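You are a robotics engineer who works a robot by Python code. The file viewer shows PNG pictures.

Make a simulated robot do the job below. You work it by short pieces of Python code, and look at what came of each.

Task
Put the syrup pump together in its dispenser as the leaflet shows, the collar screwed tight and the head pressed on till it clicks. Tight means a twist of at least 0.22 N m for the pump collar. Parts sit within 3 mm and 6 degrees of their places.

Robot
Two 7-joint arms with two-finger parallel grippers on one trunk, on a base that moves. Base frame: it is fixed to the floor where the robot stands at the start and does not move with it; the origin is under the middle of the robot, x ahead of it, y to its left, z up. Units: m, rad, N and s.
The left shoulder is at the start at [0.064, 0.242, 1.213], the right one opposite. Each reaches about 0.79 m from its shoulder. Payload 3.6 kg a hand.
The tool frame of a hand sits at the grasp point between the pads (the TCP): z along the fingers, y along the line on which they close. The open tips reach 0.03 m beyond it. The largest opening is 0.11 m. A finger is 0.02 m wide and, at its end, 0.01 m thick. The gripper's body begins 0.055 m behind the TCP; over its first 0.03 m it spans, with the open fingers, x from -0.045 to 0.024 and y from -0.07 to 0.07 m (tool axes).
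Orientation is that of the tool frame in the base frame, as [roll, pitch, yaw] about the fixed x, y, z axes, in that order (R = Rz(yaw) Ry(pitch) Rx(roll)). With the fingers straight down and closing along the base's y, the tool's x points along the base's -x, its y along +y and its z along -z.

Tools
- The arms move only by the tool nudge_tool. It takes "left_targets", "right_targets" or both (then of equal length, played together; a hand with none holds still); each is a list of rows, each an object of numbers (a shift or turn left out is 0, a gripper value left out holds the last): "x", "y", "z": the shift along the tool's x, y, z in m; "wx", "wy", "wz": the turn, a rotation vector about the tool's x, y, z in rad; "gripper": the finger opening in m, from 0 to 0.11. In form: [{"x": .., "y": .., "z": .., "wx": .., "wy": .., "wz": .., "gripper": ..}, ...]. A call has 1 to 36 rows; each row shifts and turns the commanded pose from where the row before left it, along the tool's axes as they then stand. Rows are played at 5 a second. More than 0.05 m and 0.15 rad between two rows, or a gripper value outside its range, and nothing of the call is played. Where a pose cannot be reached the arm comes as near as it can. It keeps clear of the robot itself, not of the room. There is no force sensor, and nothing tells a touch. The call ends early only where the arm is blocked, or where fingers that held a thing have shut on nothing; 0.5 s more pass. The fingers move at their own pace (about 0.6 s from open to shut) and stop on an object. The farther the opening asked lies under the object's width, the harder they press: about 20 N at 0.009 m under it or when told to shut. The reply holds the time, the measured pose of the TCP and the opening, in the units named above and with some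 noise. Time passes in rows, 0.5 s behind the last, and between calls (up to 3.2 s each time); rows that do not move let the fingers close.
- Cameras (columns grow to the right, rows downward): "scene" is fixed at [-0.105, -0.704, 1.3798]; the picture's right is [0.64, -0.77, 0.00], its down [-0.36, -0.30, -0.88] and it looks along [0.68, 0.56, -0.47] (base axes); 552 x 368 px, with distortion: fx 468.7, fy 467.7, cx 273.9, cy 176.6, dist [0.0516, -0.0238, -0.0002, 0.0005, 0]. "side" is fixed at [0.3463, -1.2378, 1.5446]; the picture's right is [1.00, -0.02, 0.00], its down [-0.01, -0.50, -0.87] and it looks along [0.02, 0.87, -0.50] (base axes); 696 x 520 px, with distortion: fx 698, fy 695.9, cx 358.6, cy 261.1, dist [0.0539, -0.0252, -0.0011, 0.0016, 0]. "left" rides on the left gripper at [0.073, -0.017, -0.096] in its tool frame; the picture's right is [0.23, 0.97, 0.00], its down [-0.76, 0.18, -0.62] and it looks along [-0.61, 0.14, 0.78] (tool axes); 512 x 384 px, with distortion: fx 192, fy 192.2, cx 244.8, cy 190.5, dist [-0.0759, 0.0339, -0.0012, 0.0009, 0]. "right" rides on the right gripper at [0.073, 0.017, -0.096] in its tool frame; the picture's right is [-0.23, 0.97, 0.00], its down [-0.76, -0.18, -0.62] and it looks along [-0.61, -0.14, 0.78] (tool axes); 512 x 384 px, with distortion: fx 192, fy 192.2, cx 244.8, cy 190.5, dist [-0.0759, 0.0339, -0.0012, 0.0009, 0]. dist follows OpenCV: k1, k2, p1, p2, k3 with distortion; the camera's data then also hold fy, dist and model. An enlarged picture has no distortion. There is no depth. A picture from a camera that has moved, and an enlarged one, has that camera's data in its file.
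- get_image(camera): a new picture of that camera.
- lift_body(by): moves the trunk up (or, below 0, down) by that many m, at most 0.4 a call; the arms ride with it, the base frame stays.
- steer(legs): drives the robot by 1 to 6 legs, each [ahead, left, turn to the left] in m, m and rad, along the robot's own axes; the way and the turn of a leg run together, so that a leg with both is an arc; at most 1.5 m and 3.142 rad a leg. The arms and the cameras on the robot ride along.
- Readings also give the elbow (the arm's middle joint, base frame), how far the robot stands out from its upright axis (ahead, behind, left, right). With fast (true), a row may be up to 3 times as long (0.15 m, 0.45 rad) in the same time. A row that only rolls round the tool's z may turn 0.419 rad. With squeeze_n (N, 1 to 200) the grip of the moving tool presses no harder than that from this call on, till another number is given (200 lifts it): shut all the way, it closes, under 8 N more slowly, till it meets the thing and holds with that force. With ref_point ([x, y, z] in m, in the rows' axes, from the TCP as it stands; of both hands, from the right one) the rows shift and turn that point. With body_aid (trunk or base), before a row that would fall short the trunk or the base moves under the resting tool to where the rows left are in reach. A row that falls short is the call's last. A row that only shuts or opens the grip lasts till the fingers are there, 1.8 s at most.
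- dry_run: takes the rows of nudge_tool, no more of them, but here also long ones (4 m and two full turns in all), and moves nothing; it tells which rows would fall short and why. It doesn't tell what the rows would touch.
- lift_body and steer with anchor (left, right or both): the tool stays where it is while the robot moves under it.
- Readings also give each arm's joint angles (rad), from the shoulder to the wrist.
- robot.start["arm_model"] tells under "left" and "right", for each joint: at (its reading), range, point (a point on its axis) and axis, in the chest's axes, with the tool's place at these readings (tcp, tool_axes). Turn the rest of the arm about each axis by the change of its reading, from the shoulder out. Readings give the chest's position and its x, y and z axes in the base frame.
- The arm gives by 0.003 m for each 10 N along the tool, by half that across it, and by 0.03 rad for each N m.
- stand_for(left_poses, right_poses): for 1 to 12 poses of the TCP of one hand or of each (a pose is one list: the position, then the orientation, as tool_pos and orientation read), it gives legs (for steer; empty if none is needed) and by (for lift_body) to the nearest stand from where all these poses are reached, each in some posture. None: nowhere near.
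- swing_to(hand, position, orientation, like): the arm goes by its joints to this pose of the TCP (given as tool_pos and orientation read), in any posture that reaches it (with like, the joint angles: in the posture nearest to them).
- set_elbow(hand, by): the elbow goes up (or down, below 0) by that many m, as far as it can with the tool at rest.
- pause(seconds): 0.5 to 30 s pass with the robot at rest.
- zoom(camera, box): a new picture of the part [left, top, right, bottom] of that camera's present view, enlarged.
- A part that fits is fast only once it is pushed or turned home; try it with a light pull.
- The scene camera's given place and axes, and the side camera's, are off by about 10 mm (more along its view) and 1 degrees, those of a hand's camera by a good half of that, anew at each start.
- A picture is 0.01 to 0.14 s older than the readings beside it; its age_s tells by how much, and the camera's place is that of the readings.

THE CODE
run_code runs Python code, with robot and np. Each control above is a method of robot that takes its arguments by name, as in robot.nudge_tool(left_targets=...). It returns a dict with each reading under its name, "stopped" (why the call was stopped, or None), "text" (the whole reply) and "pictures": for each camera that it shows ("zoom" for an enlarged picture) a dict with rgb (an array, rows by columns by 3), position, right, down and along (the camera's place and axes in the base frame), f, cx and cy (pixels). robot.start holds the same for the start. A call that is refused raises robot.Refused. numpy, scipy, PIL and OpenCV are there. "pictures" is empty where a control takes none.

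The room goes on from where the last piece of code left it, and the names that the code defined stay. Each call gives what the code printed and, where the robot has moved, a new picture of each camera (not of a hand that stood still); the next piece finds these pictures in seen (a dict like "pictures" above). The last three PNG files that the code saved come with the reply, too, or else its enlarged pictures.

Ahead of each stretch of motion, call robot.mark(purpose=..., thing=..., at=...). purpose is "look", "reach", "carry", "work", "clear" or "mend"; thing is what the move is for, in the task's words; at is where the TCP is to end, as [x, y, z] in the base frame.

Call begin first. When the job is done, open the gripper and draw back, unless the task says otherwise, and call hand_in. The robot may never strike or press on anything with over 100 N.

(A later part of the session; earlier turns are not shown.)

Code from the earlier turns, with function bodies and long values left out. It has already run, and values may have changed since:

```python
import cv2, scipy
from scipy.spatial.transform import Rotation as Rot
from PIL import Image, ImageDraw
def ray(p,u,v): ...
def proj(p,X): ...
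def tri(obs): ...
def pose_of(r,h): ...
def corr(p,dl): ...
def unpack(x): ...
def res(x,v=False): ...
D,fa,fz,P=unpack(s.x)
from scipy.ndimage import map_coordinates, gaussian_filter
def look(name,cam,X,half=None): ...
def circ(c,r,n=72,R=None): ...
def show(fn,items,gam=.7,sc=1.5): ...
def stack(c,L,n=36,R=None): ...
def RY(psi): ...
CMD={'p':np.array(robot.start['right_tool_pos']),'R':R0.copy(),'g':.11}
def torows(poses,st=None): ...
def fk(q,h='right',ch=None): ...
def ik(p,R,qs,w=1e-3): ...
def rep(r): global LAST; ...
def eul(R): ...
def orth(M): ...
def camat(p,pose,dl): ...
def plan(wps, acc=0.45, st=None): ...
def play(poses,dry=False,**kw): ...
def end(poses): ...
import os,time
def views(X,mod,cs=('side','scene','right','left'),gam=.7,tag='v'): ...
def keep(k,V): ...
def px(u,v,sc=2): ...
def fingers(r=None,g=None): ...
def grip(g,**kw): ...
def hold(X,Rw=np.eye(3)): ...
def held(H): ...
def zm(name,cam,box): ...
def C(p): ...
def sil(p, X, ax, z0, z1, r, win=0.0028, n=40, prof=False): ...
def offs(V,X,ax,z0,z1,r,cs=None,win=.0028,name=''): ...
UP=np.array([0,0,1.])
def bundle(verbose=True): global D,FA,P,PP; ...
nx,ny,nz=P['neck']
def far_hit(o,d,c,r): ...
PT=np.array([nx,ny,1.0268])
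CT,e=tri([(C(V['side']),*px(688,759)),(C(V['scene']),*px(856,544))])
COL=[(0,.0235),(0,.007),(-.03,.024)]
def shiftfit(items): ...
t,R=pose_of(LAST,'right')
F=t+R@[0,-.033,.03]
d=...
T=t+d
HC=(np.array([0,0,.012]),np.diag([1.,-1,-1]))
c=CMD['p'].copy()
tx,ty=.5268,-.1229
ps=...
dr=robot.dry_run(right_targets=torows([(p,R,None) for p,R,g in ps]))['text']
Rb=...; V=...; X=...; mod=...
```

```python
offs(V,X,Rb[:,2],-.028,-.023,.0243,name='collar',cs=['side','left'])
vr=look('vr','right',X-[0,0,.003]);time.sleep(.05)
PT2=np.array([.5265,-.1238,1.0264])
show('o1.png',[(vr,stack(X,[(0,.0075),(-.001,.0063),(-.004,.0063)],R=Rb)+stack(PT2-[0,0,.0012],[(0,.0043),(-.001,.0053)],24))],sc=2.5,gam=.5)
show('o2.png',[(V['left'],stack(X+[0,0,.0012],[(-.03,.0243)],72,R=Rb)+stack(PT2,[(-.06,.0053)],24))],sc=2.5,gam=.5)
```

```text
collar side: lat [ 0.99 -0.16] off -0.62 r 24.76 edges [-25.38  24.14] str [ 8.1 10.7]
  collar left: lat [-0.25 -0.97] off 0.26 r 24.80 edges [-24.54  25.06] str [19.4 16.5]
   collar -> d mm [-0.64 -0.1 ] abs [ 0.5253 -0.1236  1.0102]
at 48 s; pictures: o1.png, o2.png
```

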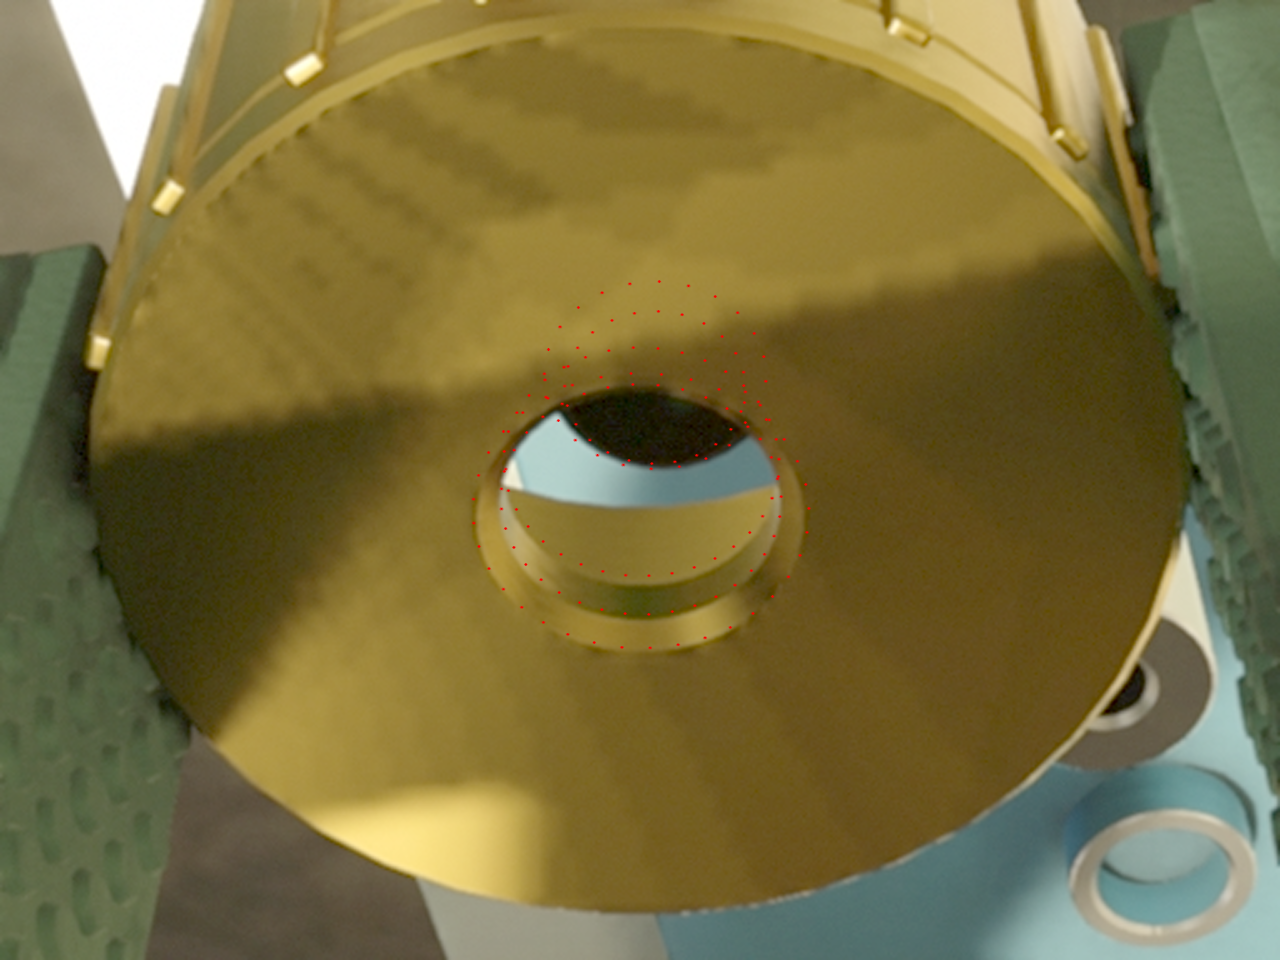

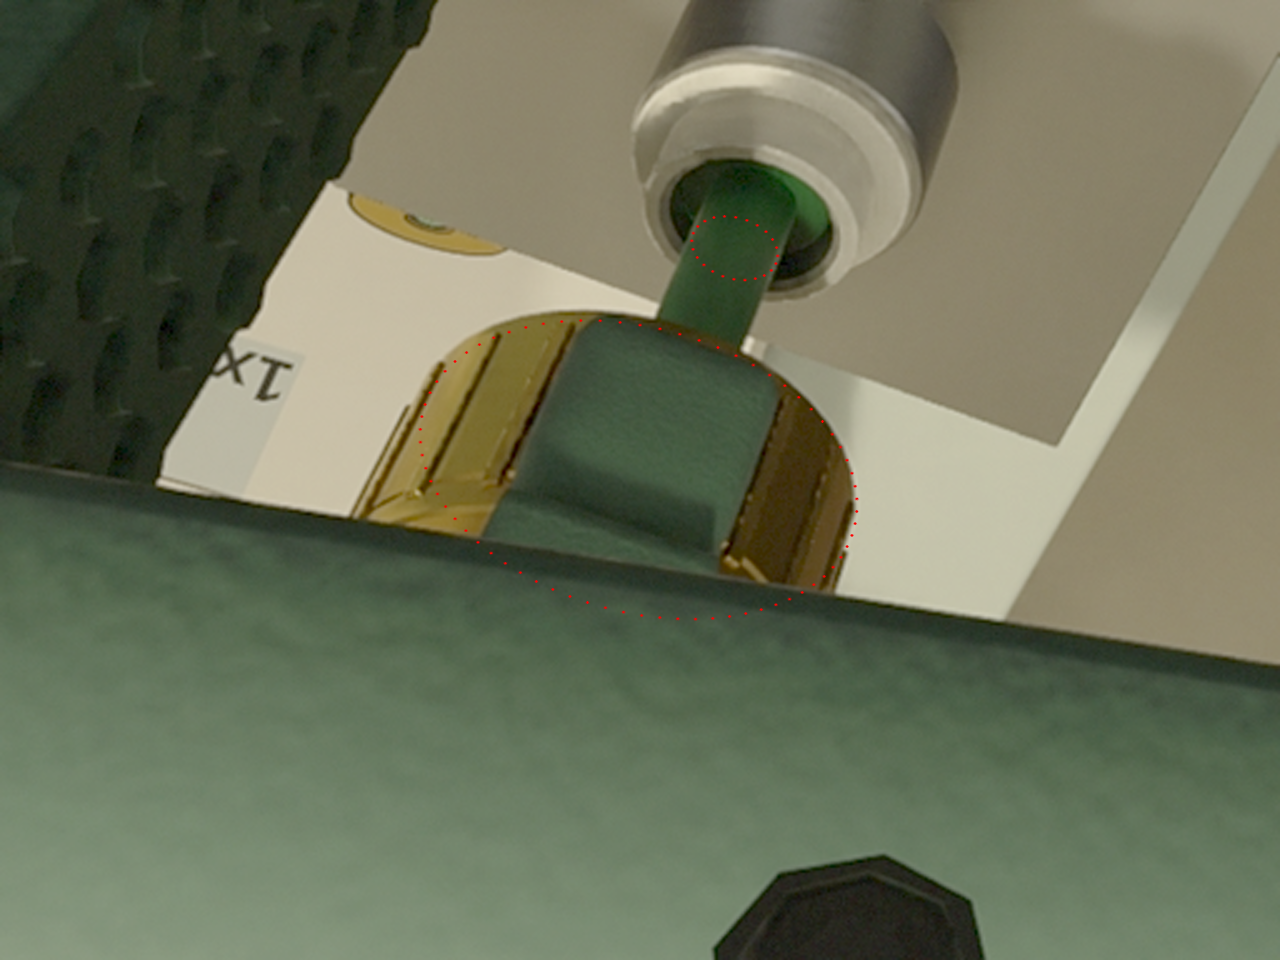

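```python
ET=Rot.from_rotvec([.0008,-.004,0]).as_matrix()
def RZ(psi):return ET@RY(psi)
c=CMD['p'].copy()
play(plan([dict(p=[c[0]+.0011,c[1],1.048],R=RZ(255),v=.015,b=.001),dict(p=[c[0]+.0011,c[1],1.036],v=.02),dict(p=[c[0]+.0013,c[1]+.0008,.996],v=.05)],acc=.2))
X,Rb=held(HC);print(X,Rb[:,2])
mod=stack(X,COL,R=Rb)+stack(PT2,[(0,.0045)],16)+stack(P['neck'],[(0,.0186),(-.0214,.0186)])
V=views([nx,ny,.975],mod)
offs(V,X,Rb[:,2],-.028,-.022,.0243,name='collar',cs=['side','scene','left']);offs(V,P['neck'],UP,-.02,-.01,.0187,name='neck',win=.001,cs=['side','scene','left']);
```

```text
9 rows
t 50.5 stopped None | pos [ 0.5283 -0.1226  0.9943] cmd [ 0.5281 -0.1221  0.996 ] d mm [ 0.2 -0.5 -1.7] drot(base) [0.0047 0.0052 0.004 ] grip 0.0484
  q [1.347, 0.405, -1.136, 1.499, 2.063, -2.299, -2.635] chest [0.0461, -0.0006, 1.2135] left [0.3464, -0.0396, 1.134] base [-0.0018, 0.0026, 0.001]
[ 0.5283 -0.1225  0.9823] [ 0.0012 -0.0055  1.    ]
  collar side: lat [ 0.99 -0.16] off -0.36 r 24.54 edges [-24.9   24.18] str [4.  8.1]
  collar scene: lat [ 0.68 -0.74] off -0.30 r 22.36 edges [-22.66  22.06] str [0.7 0.4]
  collar left: lat [-0.25 -0.97] off -1.16 r 24.46 edges [-25.62  23.3 ] str [ 9.2 10.7]
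   collar -> d mm [0.08 0.95] abs [ 0.5283 -0.1214  0.9573]
  neck side: lat [ 0.99 -0.15] off -0.18 r 19.00 edges [-19.18  18.82] str [3.9 3.8]
  neck scene: lat [ 0.68 -0.73] off 0.10 r 18.96 edges [-18.86  19.06] str [5.9 0.5]
  neck left: lat [-0.25 -0.97] off 0.14 r 18.88 edges [-18.74  19.02] str [2.6 5.7]
   neck -> d mm [-0.14 -0.16] abs [ 0.5271 -0.1228  0.9342]
at 51 s; pictures: scene, right, side, o1.png, o2.png, o3.png
```

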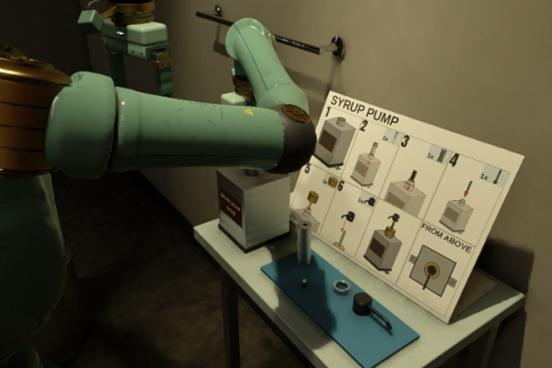

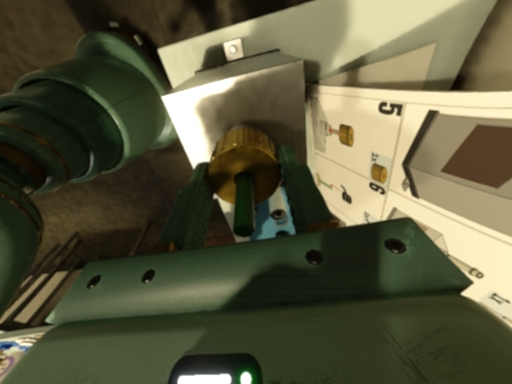

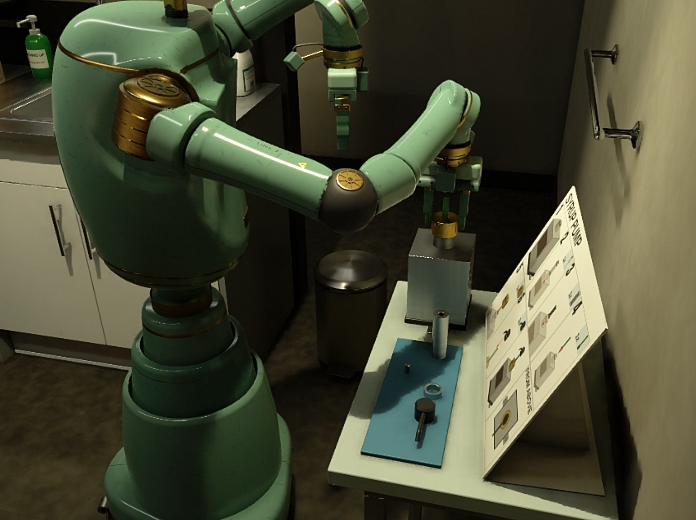

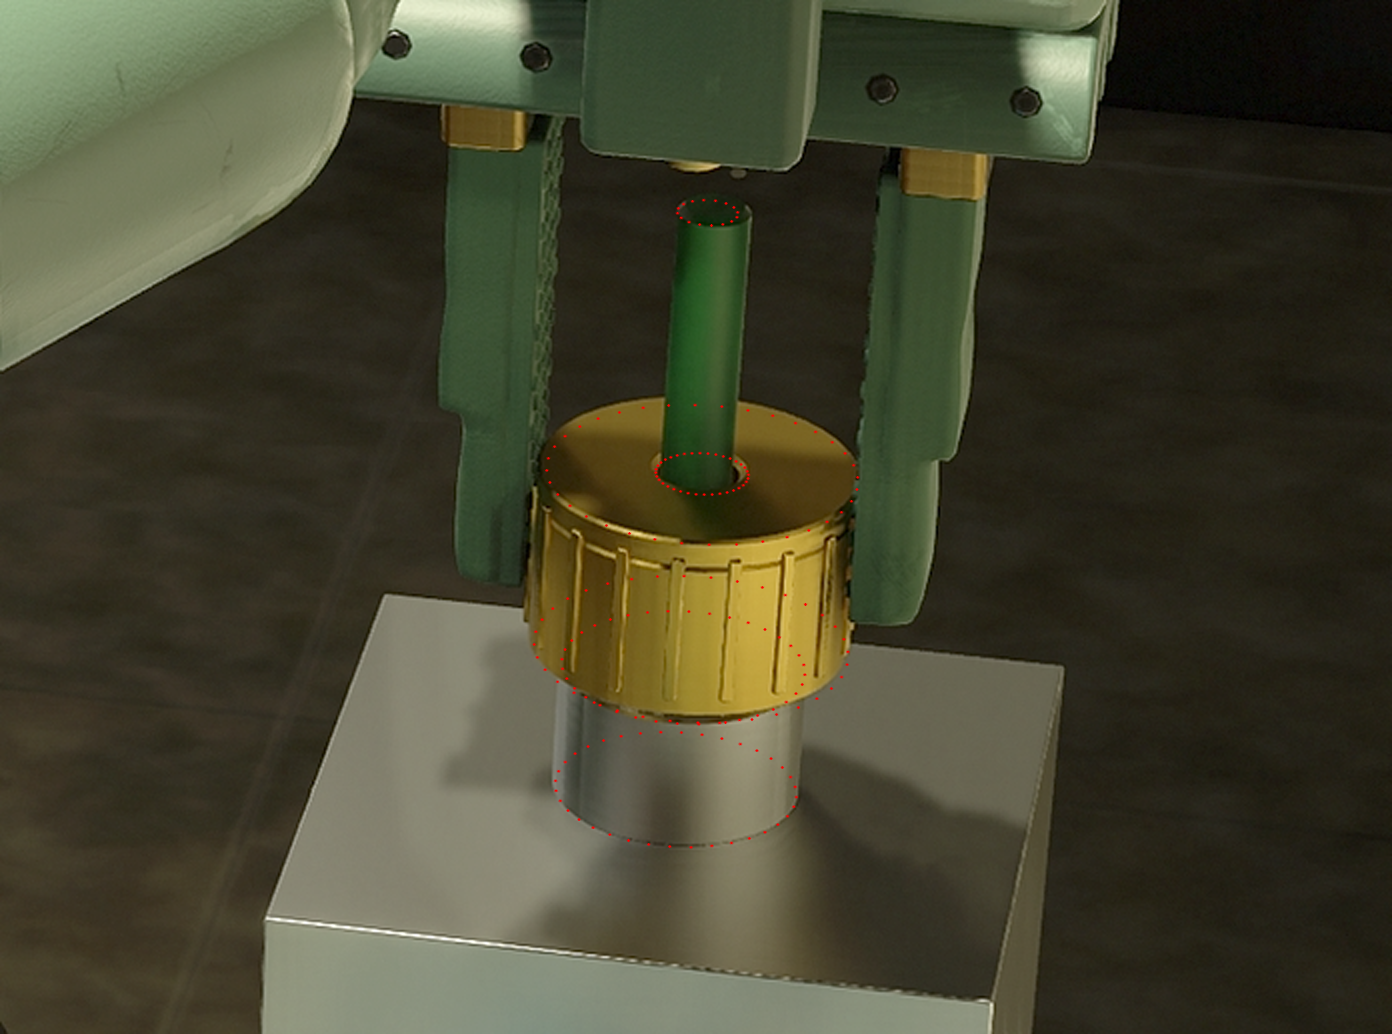

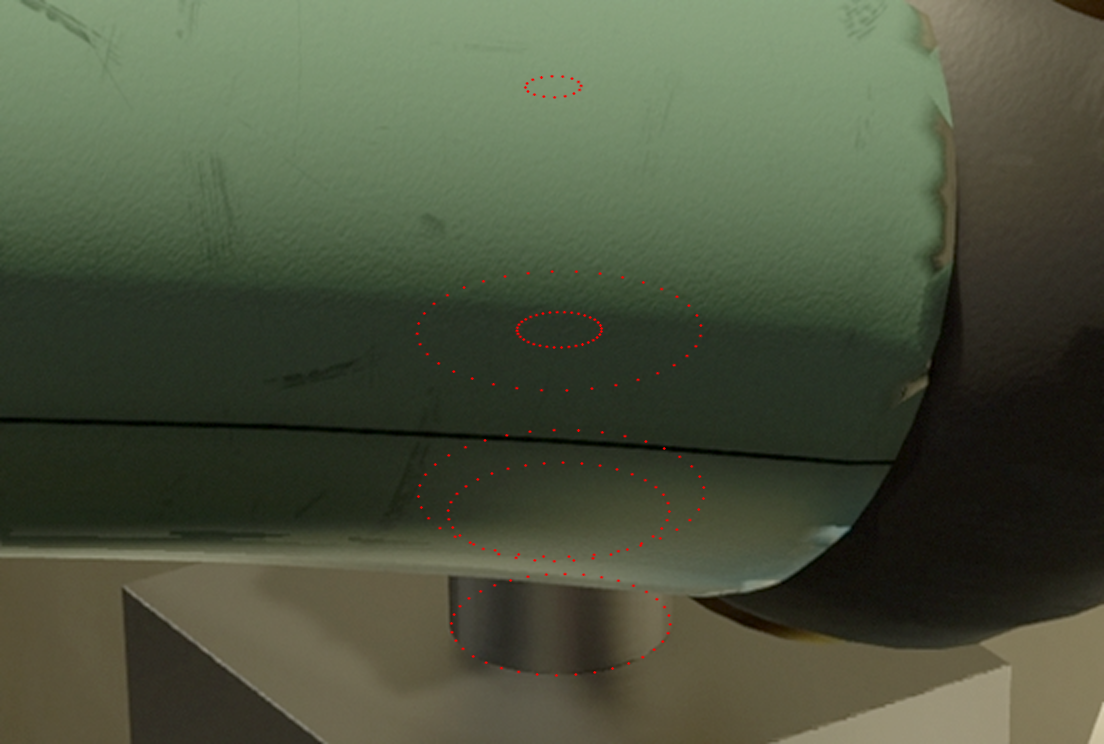

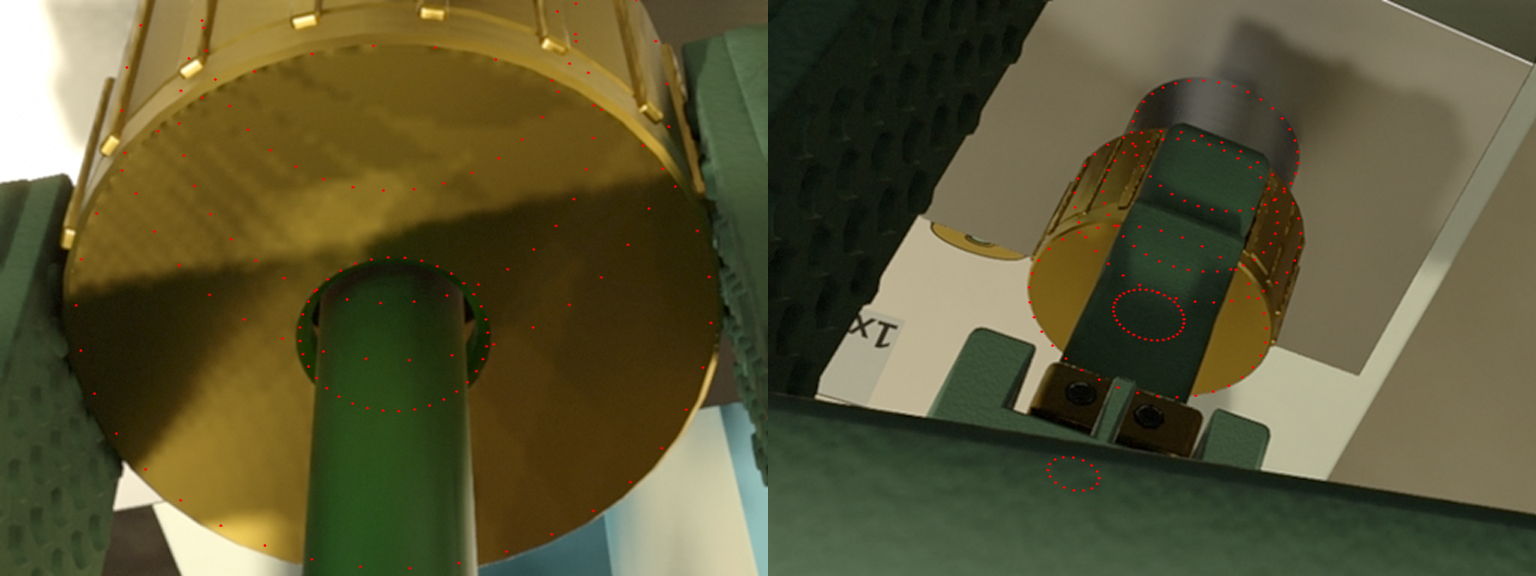

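```python
def arcfit(p,c,r,a0,a1,win=.003,feat=None,n=25):
    # height of a horizontal circle's arc (angles from the direction toward the camera), by edge search along z
    q=C(p);az=np.arctan2(*(q['position']-c)[1::-1]);im=p['rgb'].astype(float)
    f=(im[...,0]-im[...,2]) if feat is None else feat(im)
    s=np.arange(-win,win,.00004);acc=0
    for a in np.radians(np.linspace(a0,a1,n)):
        uv=proj(q,c+[r*np.cos(az+a),r*np.sin(az+a),0]+s[:,None]*UP);acc=acc+map_coordinates(f,[uv[:,1],uv[:,0]],order=1,mode='nearest')
    g=np.abs(scipy.ndimage.gaussian_filter1d(acc/n,6,order=1));return c[2]+s[np.argmax(g)]
NC=np.array([.5271,-.1228])
def collar_z(p,z0):
    z=[arcfit(p,np.array([*NC,z0-.03]),.0238,a,b,.004) for a,b in((-55,-25),(-15,15),(25,55))]
    zt=[arcfit(p,np.array([*NC,z0]),.0238,a,b,.004) for a,b in((130,155),(205,230))]
    print('  collar bottom',np.round(z,4),'top',np.round(zt,4));return np.median(z)
collar_z(V['side'],.9827)
c=CMD['p']+[-.0009,-.0012,0]
play(plan([dict(p=[c[0],c[1],.9945],v=.012,b=.001),dict(p=[c[0],c[1],.9845],v=.015)],acc=.2))
X,Rb=held(HC);print(X,Rb[:,2])
mod=stack(X,COL,R=Rb)+stack(PT2,[(0,.0045)],16)+stack(P['neck'],[(-.0214,.0186)])
V=views([nx,ny,.97],mod,cs=('side','right','left'));collar_z(V['side'],X[2])
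offs(V,X,Rb[:,2],-.028,-.022,.0243,name='collar',cs=['side','left']);
```

```text
collar bottom [0.9538 0.9537 0.9533] top [0.9839 0.9837]
5 rows
t 51.7 stopped None | pos [ 0.5267 -0.1227  0.9883] cmd [ 0.5272 -0.1233  0.9845] d mm [-0.5  0.6  3.8] drot(base) [0.0014 0.0007 0.004 ] grip 0.0484
  q [1.33, 0.407, -1.131, 1.503, 2.037, -2.286, -2.646] chest [0.0449, 0.0006, 1.2141] left [0.346, -0.0394, 1.1342] base [-0.0018, 0.0026, 0.001]
[ 0.5267 -0.1227  0.9763] [-0.0033 -0.0022  1.    ]
  collar bottom [0.9467 0.9467 0.9467] top [0.9767 0.9767]
  collar side: lat [ 0.99 -0.15] off -0.32 r 24.54 edges [-24.86  24.22] str [11.2  7.5]
  collar left: lat [-0.25 -0.97] off 0.04 r 25.26 edges [-25.22  25.3 ] str [7.9 7.4]
   collar -> d mm [-0.32  0.04] abs [ 0.5265 -0.1226  0.9513]
at 52 s; pictures: scene, right, side, o1.png, o3.png
```

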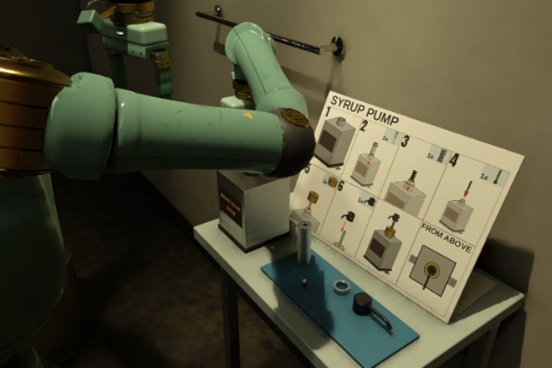

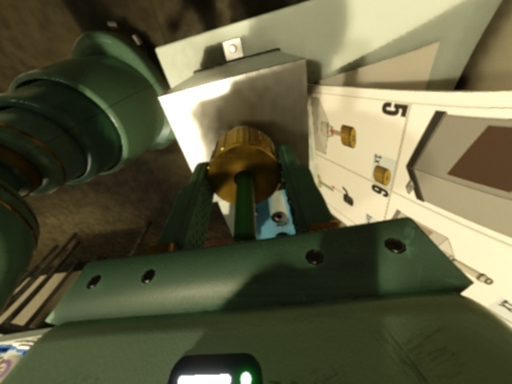

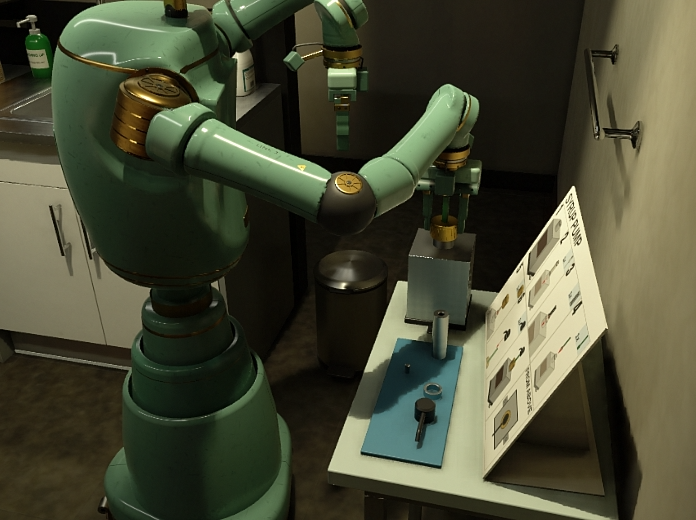

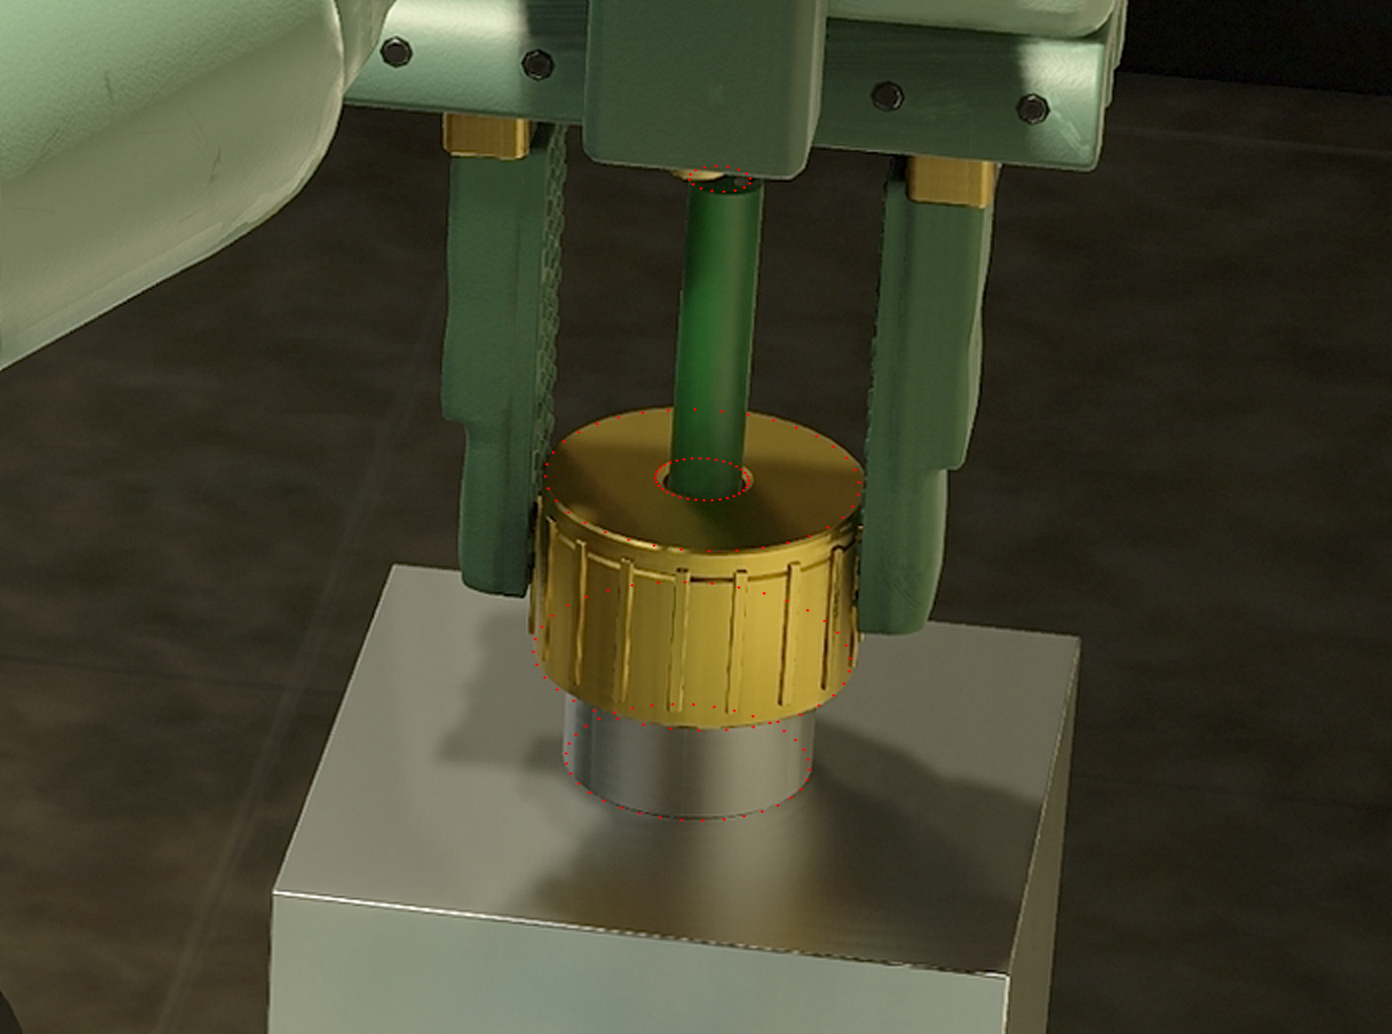

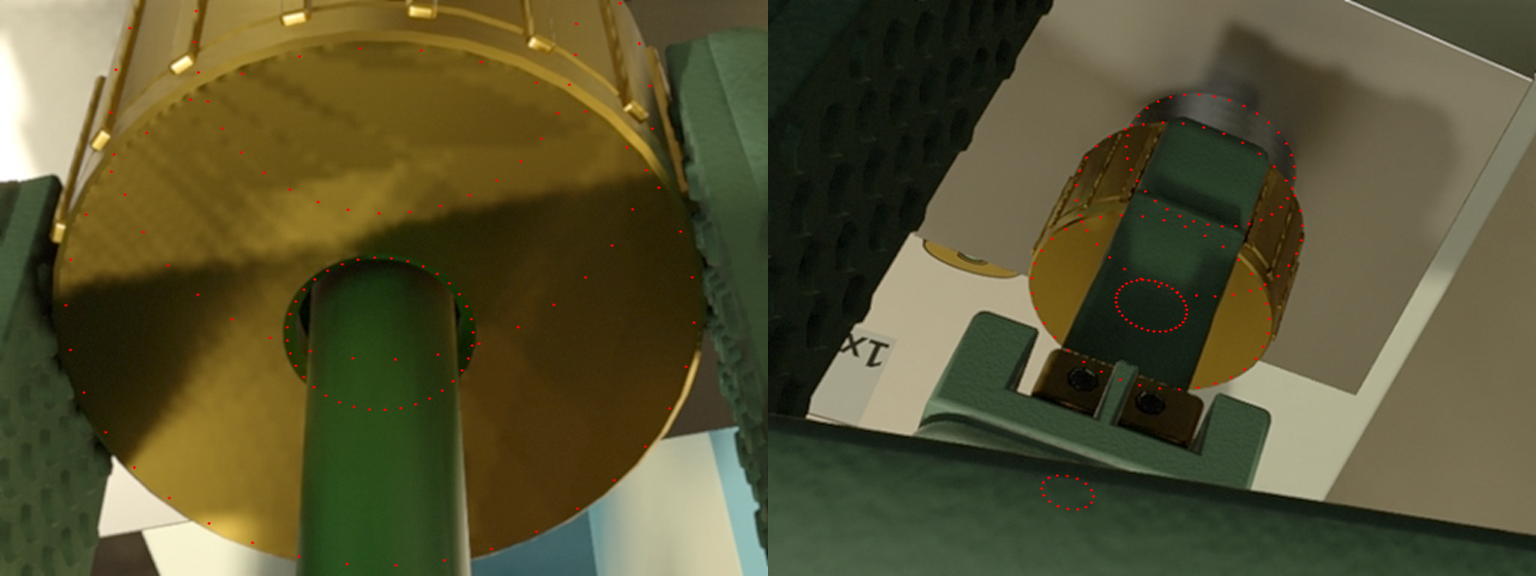

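```python
robot.mark(purpose='work',thing='pump collar',at=[float(nx),float(ny),.983])
PSI=255.
def turn(to,dz=0,step=19,g=None,dxy=(0,0)):
    n=max(1,int(np.ceil(abs(to-PSI)/step)));c=CMD['p'].copy()
    return [(c+np.array([*dxy,dz])*t,RZ(PSI+(to-PSI)*t),CMD['g'] if g is None else g) for t in np.linspace(0,1,n+1)[1:]]
def cview(z0,cs=('side','right','left')):
    global V,X,Rb
    X,Rb=held(HC);print(X,Rb[:,2],[l for l in LAST['text'].split('\n') if 'allow' in l])
    V=views([nx,ny,.97],stack(X,COL[:2],R=Rb),cs=cs);return collar_z(V['side'],z0)
play(turn(75,dxy=(.0002,.0003)));PSI=75.
cview(.975);
```

```text
10 rows
t 54.1 stopped None | pos [ 0.5275 -0.1223  0.9856] cmd [ 0.5274 -0.123   0.9845] d mm [0.1 0.7 1.1] drot(base) [-0.0028 -0.0033  0.0086] grip 0.0484
  q [1.648, 0.464, -1.611, 1.506, 2.096, -1.817, 0.297] chest [0.0455, 0.0001, 1.2125] left [0.3462, -0.0392, 1.1341] base [-0.0018, 0.0026, 0.001]
[ 0.5276 -0.1223  0.9736] [-0.0074  0.0019  1.    ] ["right joints allow a turn about the tool's z of: [3.142, -3.665]"]
  collar bottom [0.9452 0.9453 0.9452] top [0.9752 0.9752]
at 54 s; pictures: scene, right, side, o1.png, o3.png
```

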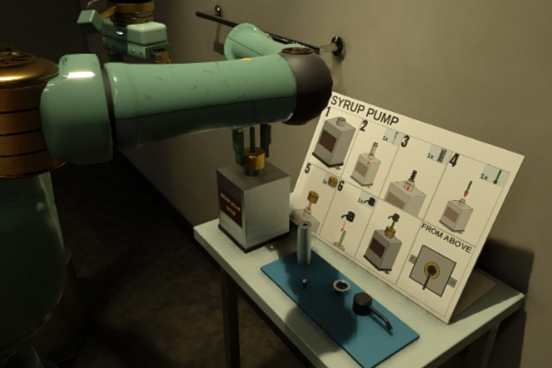

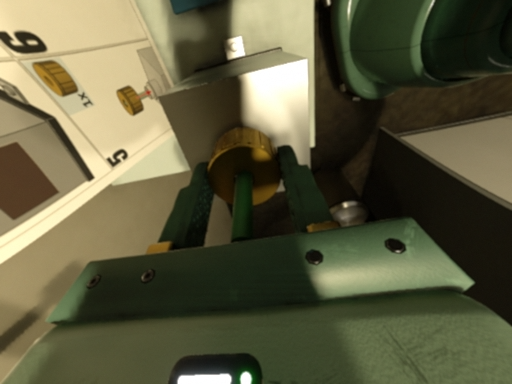

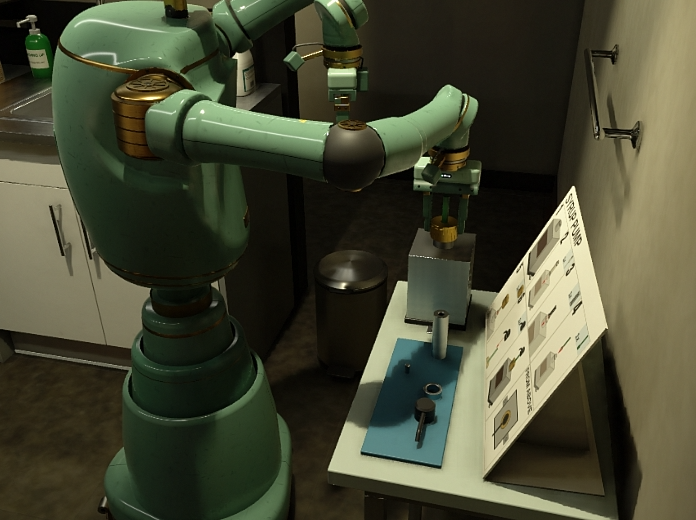

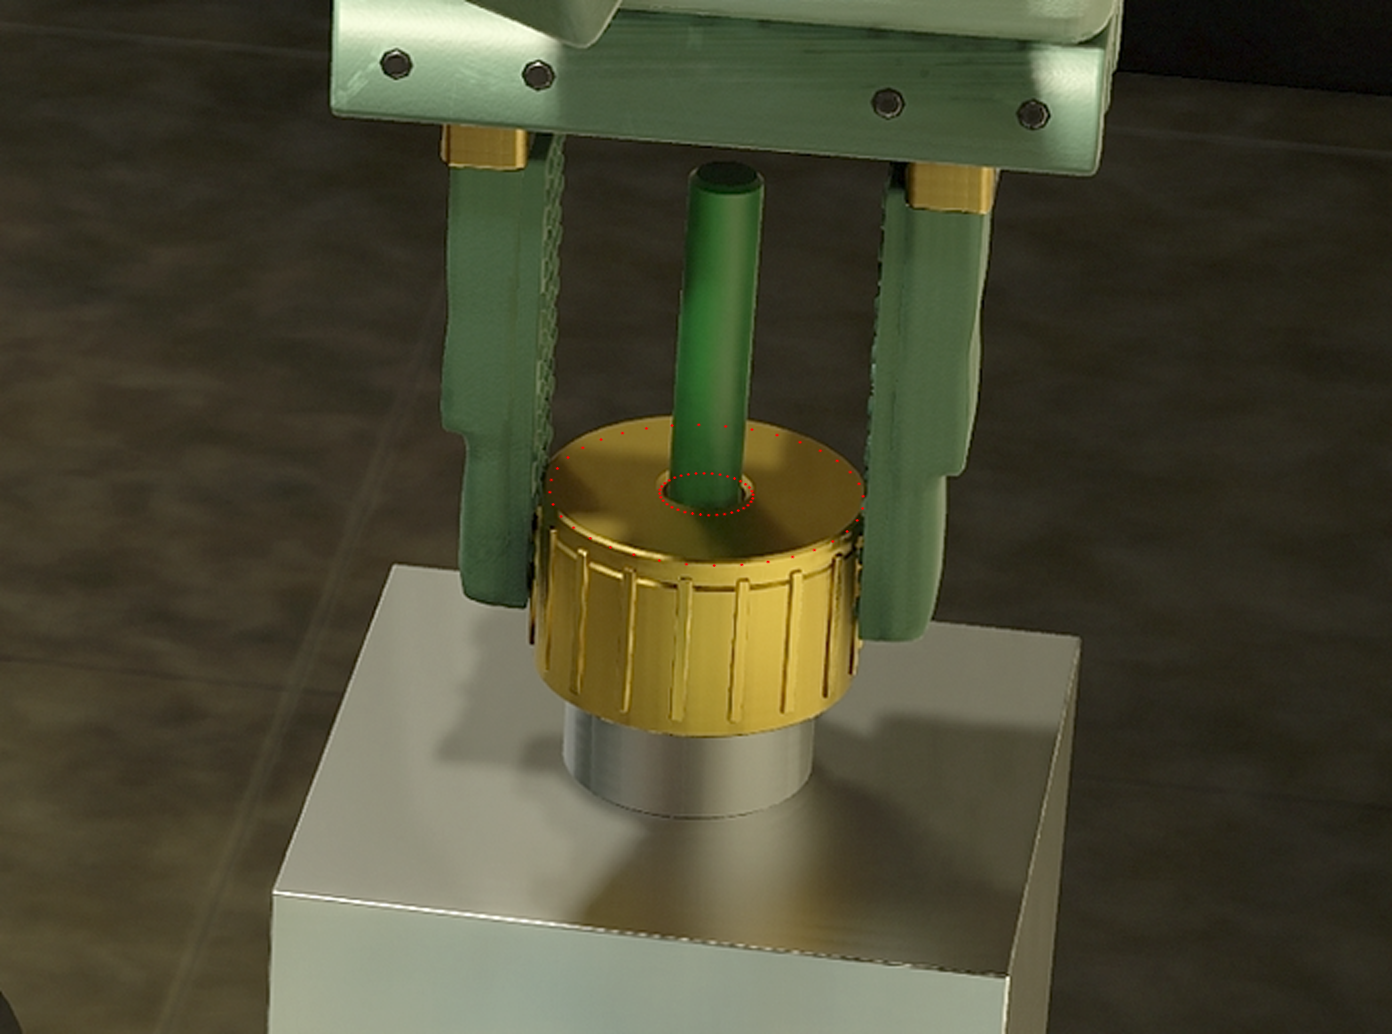

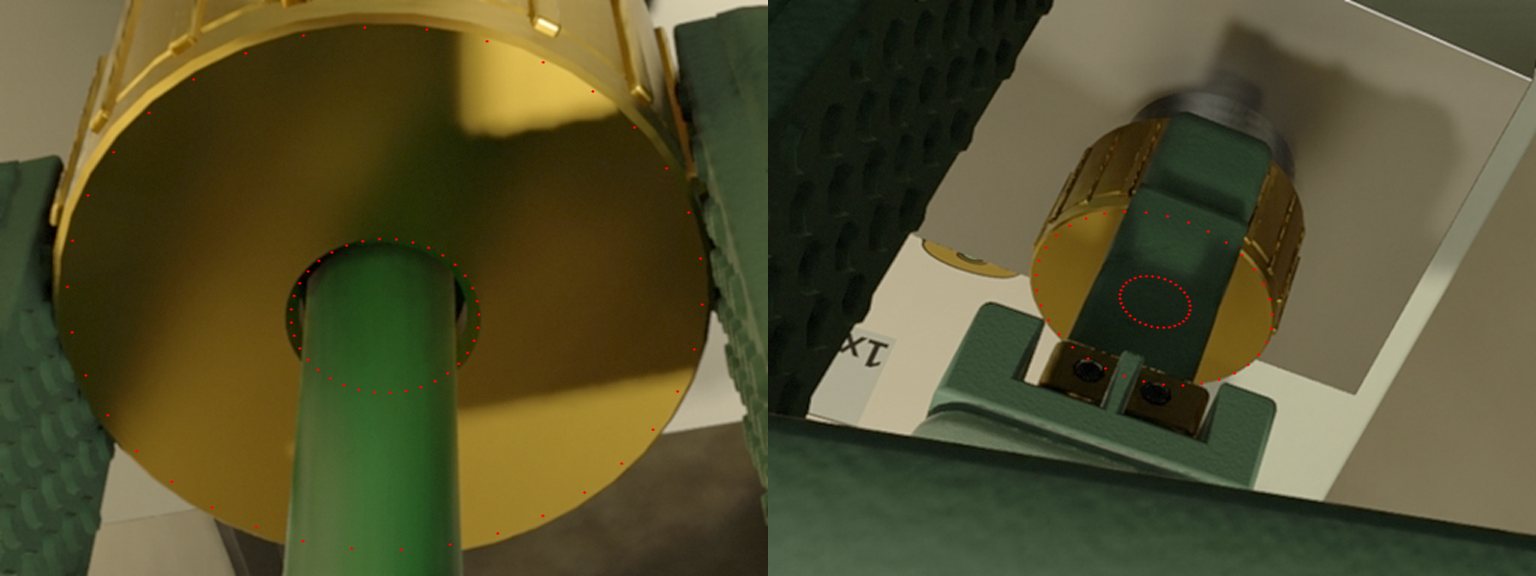

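```python
ps=turn(-85,dz=-.0005)
dr=robot.dry_run(right_targets=torows([(p,R,None) for p,R,g in ps]))['text'];print(dr)
if 'every row' in dr:
    play(ps);PSI=-85.
    cview(.974,cs=('side','scene','right'))
```

```text
every row is in reach
9 rows
t 56.3 stopped None | pos [ 0.528  -0.1214  0.9842] cmd [ 0.5274 -0.123   0.984 ] d mm [0.6 1.6 0.2] drot(base) [-0.0025  0.0002  0.0039] grip 0.0484
  q [1.951, 0.386, -2.075, 1.503, 2.251, -1.412, 2.885] chest [0.0453, 0.0001, 1.2126] left [0.3461, -0.0393, 1.1341] base [-0.0018, 0.0026, 0.001]
[ 0.528  -0.1214  0.9722] [-0.0038  0.0017  1.    ] ["right joints allow a turn about the tool's z of: [0.349, -6.283]"]
  collar bottom [0.9439 0.9439 0.9438] top [0.9739 0.9739]
at 56 s; pictures: scene, right, side, o1.png, o2.png, o3.png
```

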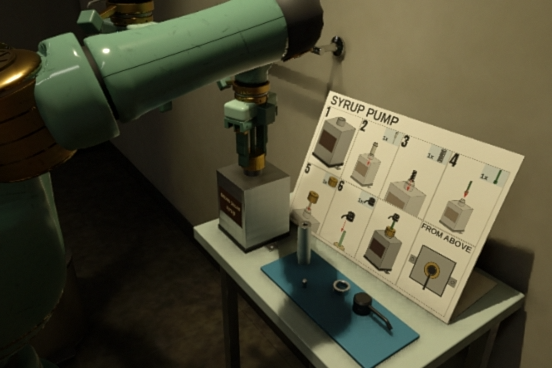

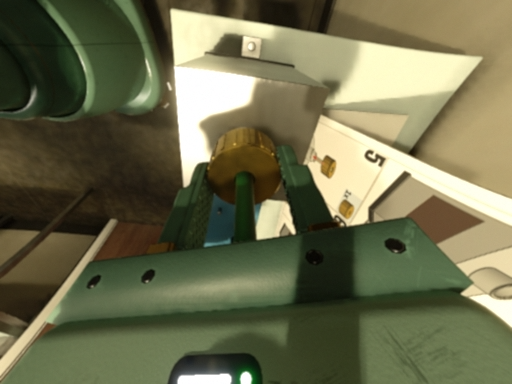

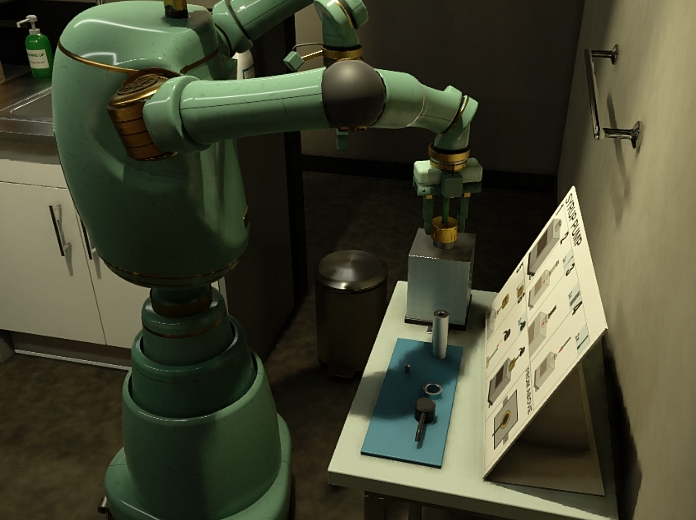

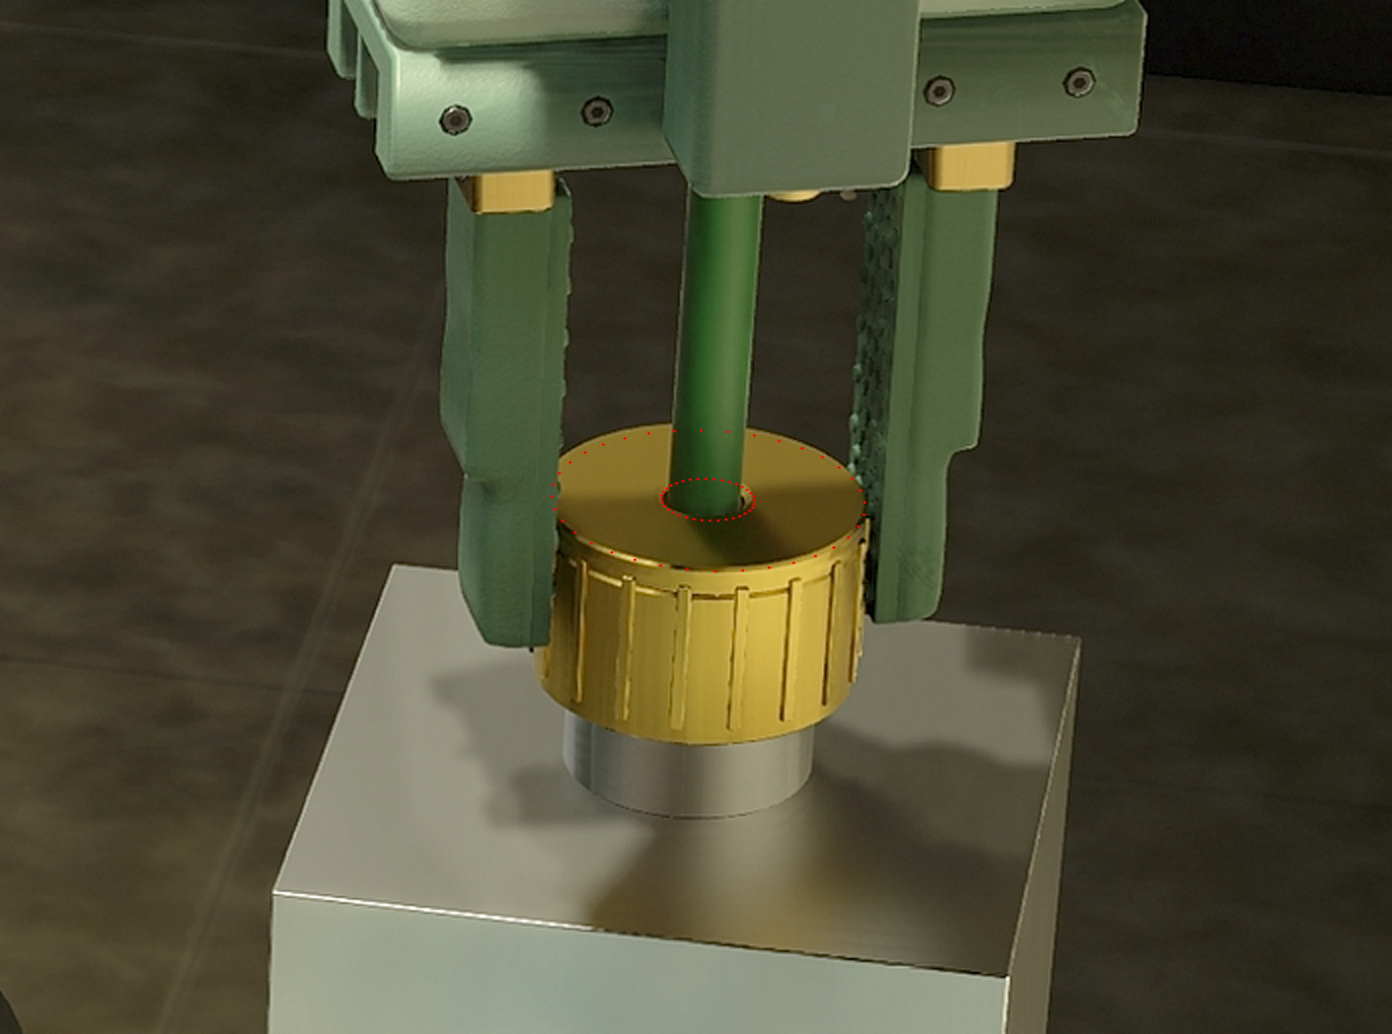

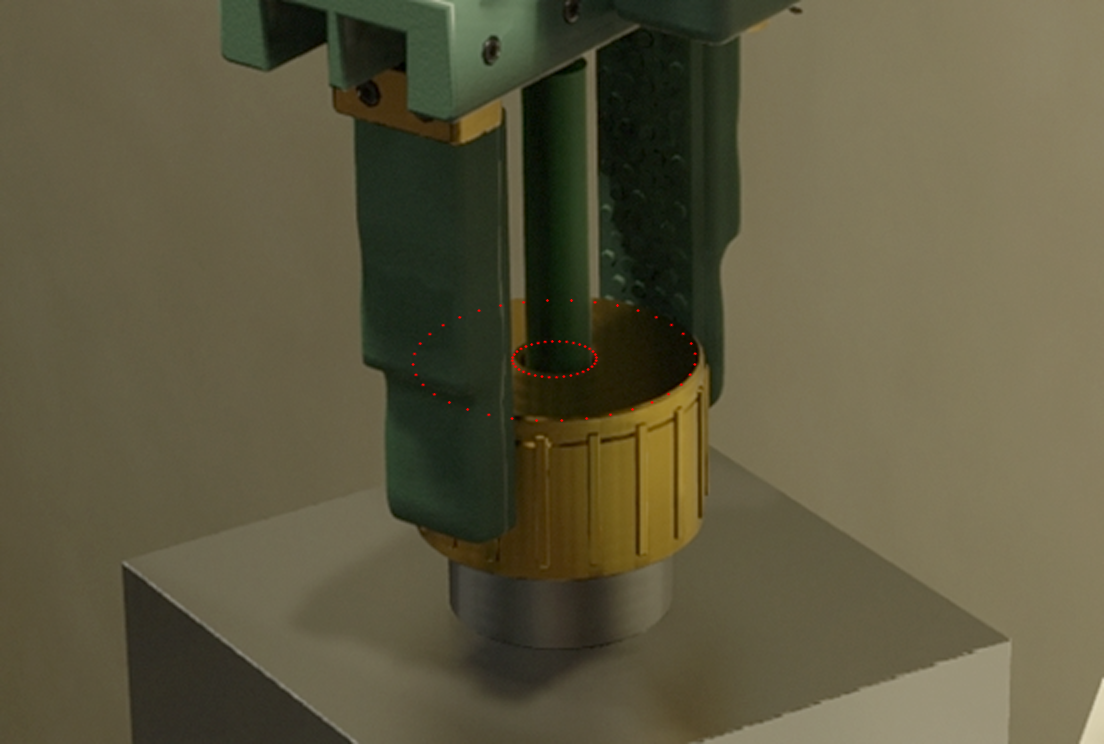

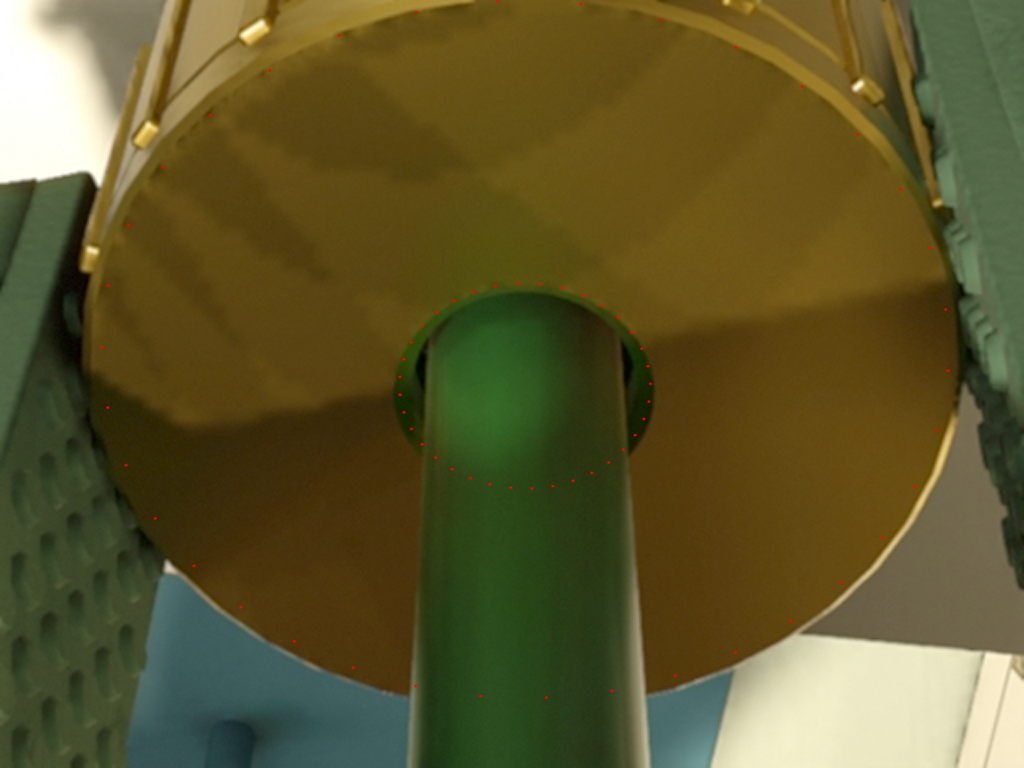

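```python
ex=P['btr']-P['btl'];Wd=np.linalg.norm(ex);ex/=Wd;ey=P['bbr']-P['btr'];ey-=ex*(ey@ex);Hd=np.linalg.norm(ey);ey/=Hd;print(Wd,Hd)
def rect(cam,u0,v0,u1,v1,res=.00012,k=6):
    p=look('lf',cam,P['btl']+ex*(u0+u1)/2+ey*(v0+v1)/2,k)
    U,Vv=np.meshgrid(np.arange(u0,u1,res),np.arange(v0,v1,res));uv=proj(C(p),P['btl']+U.reshape(-1,1)*ex+Vv.reshape(-1,1)*ey).astype(np.float32)
    im=cv2.remap(p['rgb'],uv[:,0].reshape(U.shape),uv[:,1].reshape(U.shape),cv2.INTER_CUBIC);return (255*(im/im.max())**.7).astype(np.uint8)
i1=rect('scene',.21,.17,.31,.295);i2=rect('scene',.11,.17,.21,.295);i3=rect('scene',.01,.17,.11,.295);i4=rect('scene',.31,.17,.41,.295,k=5);time.sleep(.05)
Image.fromarray(i1).save('o1.png');Image.fromarray(np.hstack([i3,i2])).save('o2.png');Image.fromarray(i4).save('o3.png')
```

```text
0.41868181990407183 0.29996885352094493
at 56 s; pictures: o1.png, o2.png, o3.png
```

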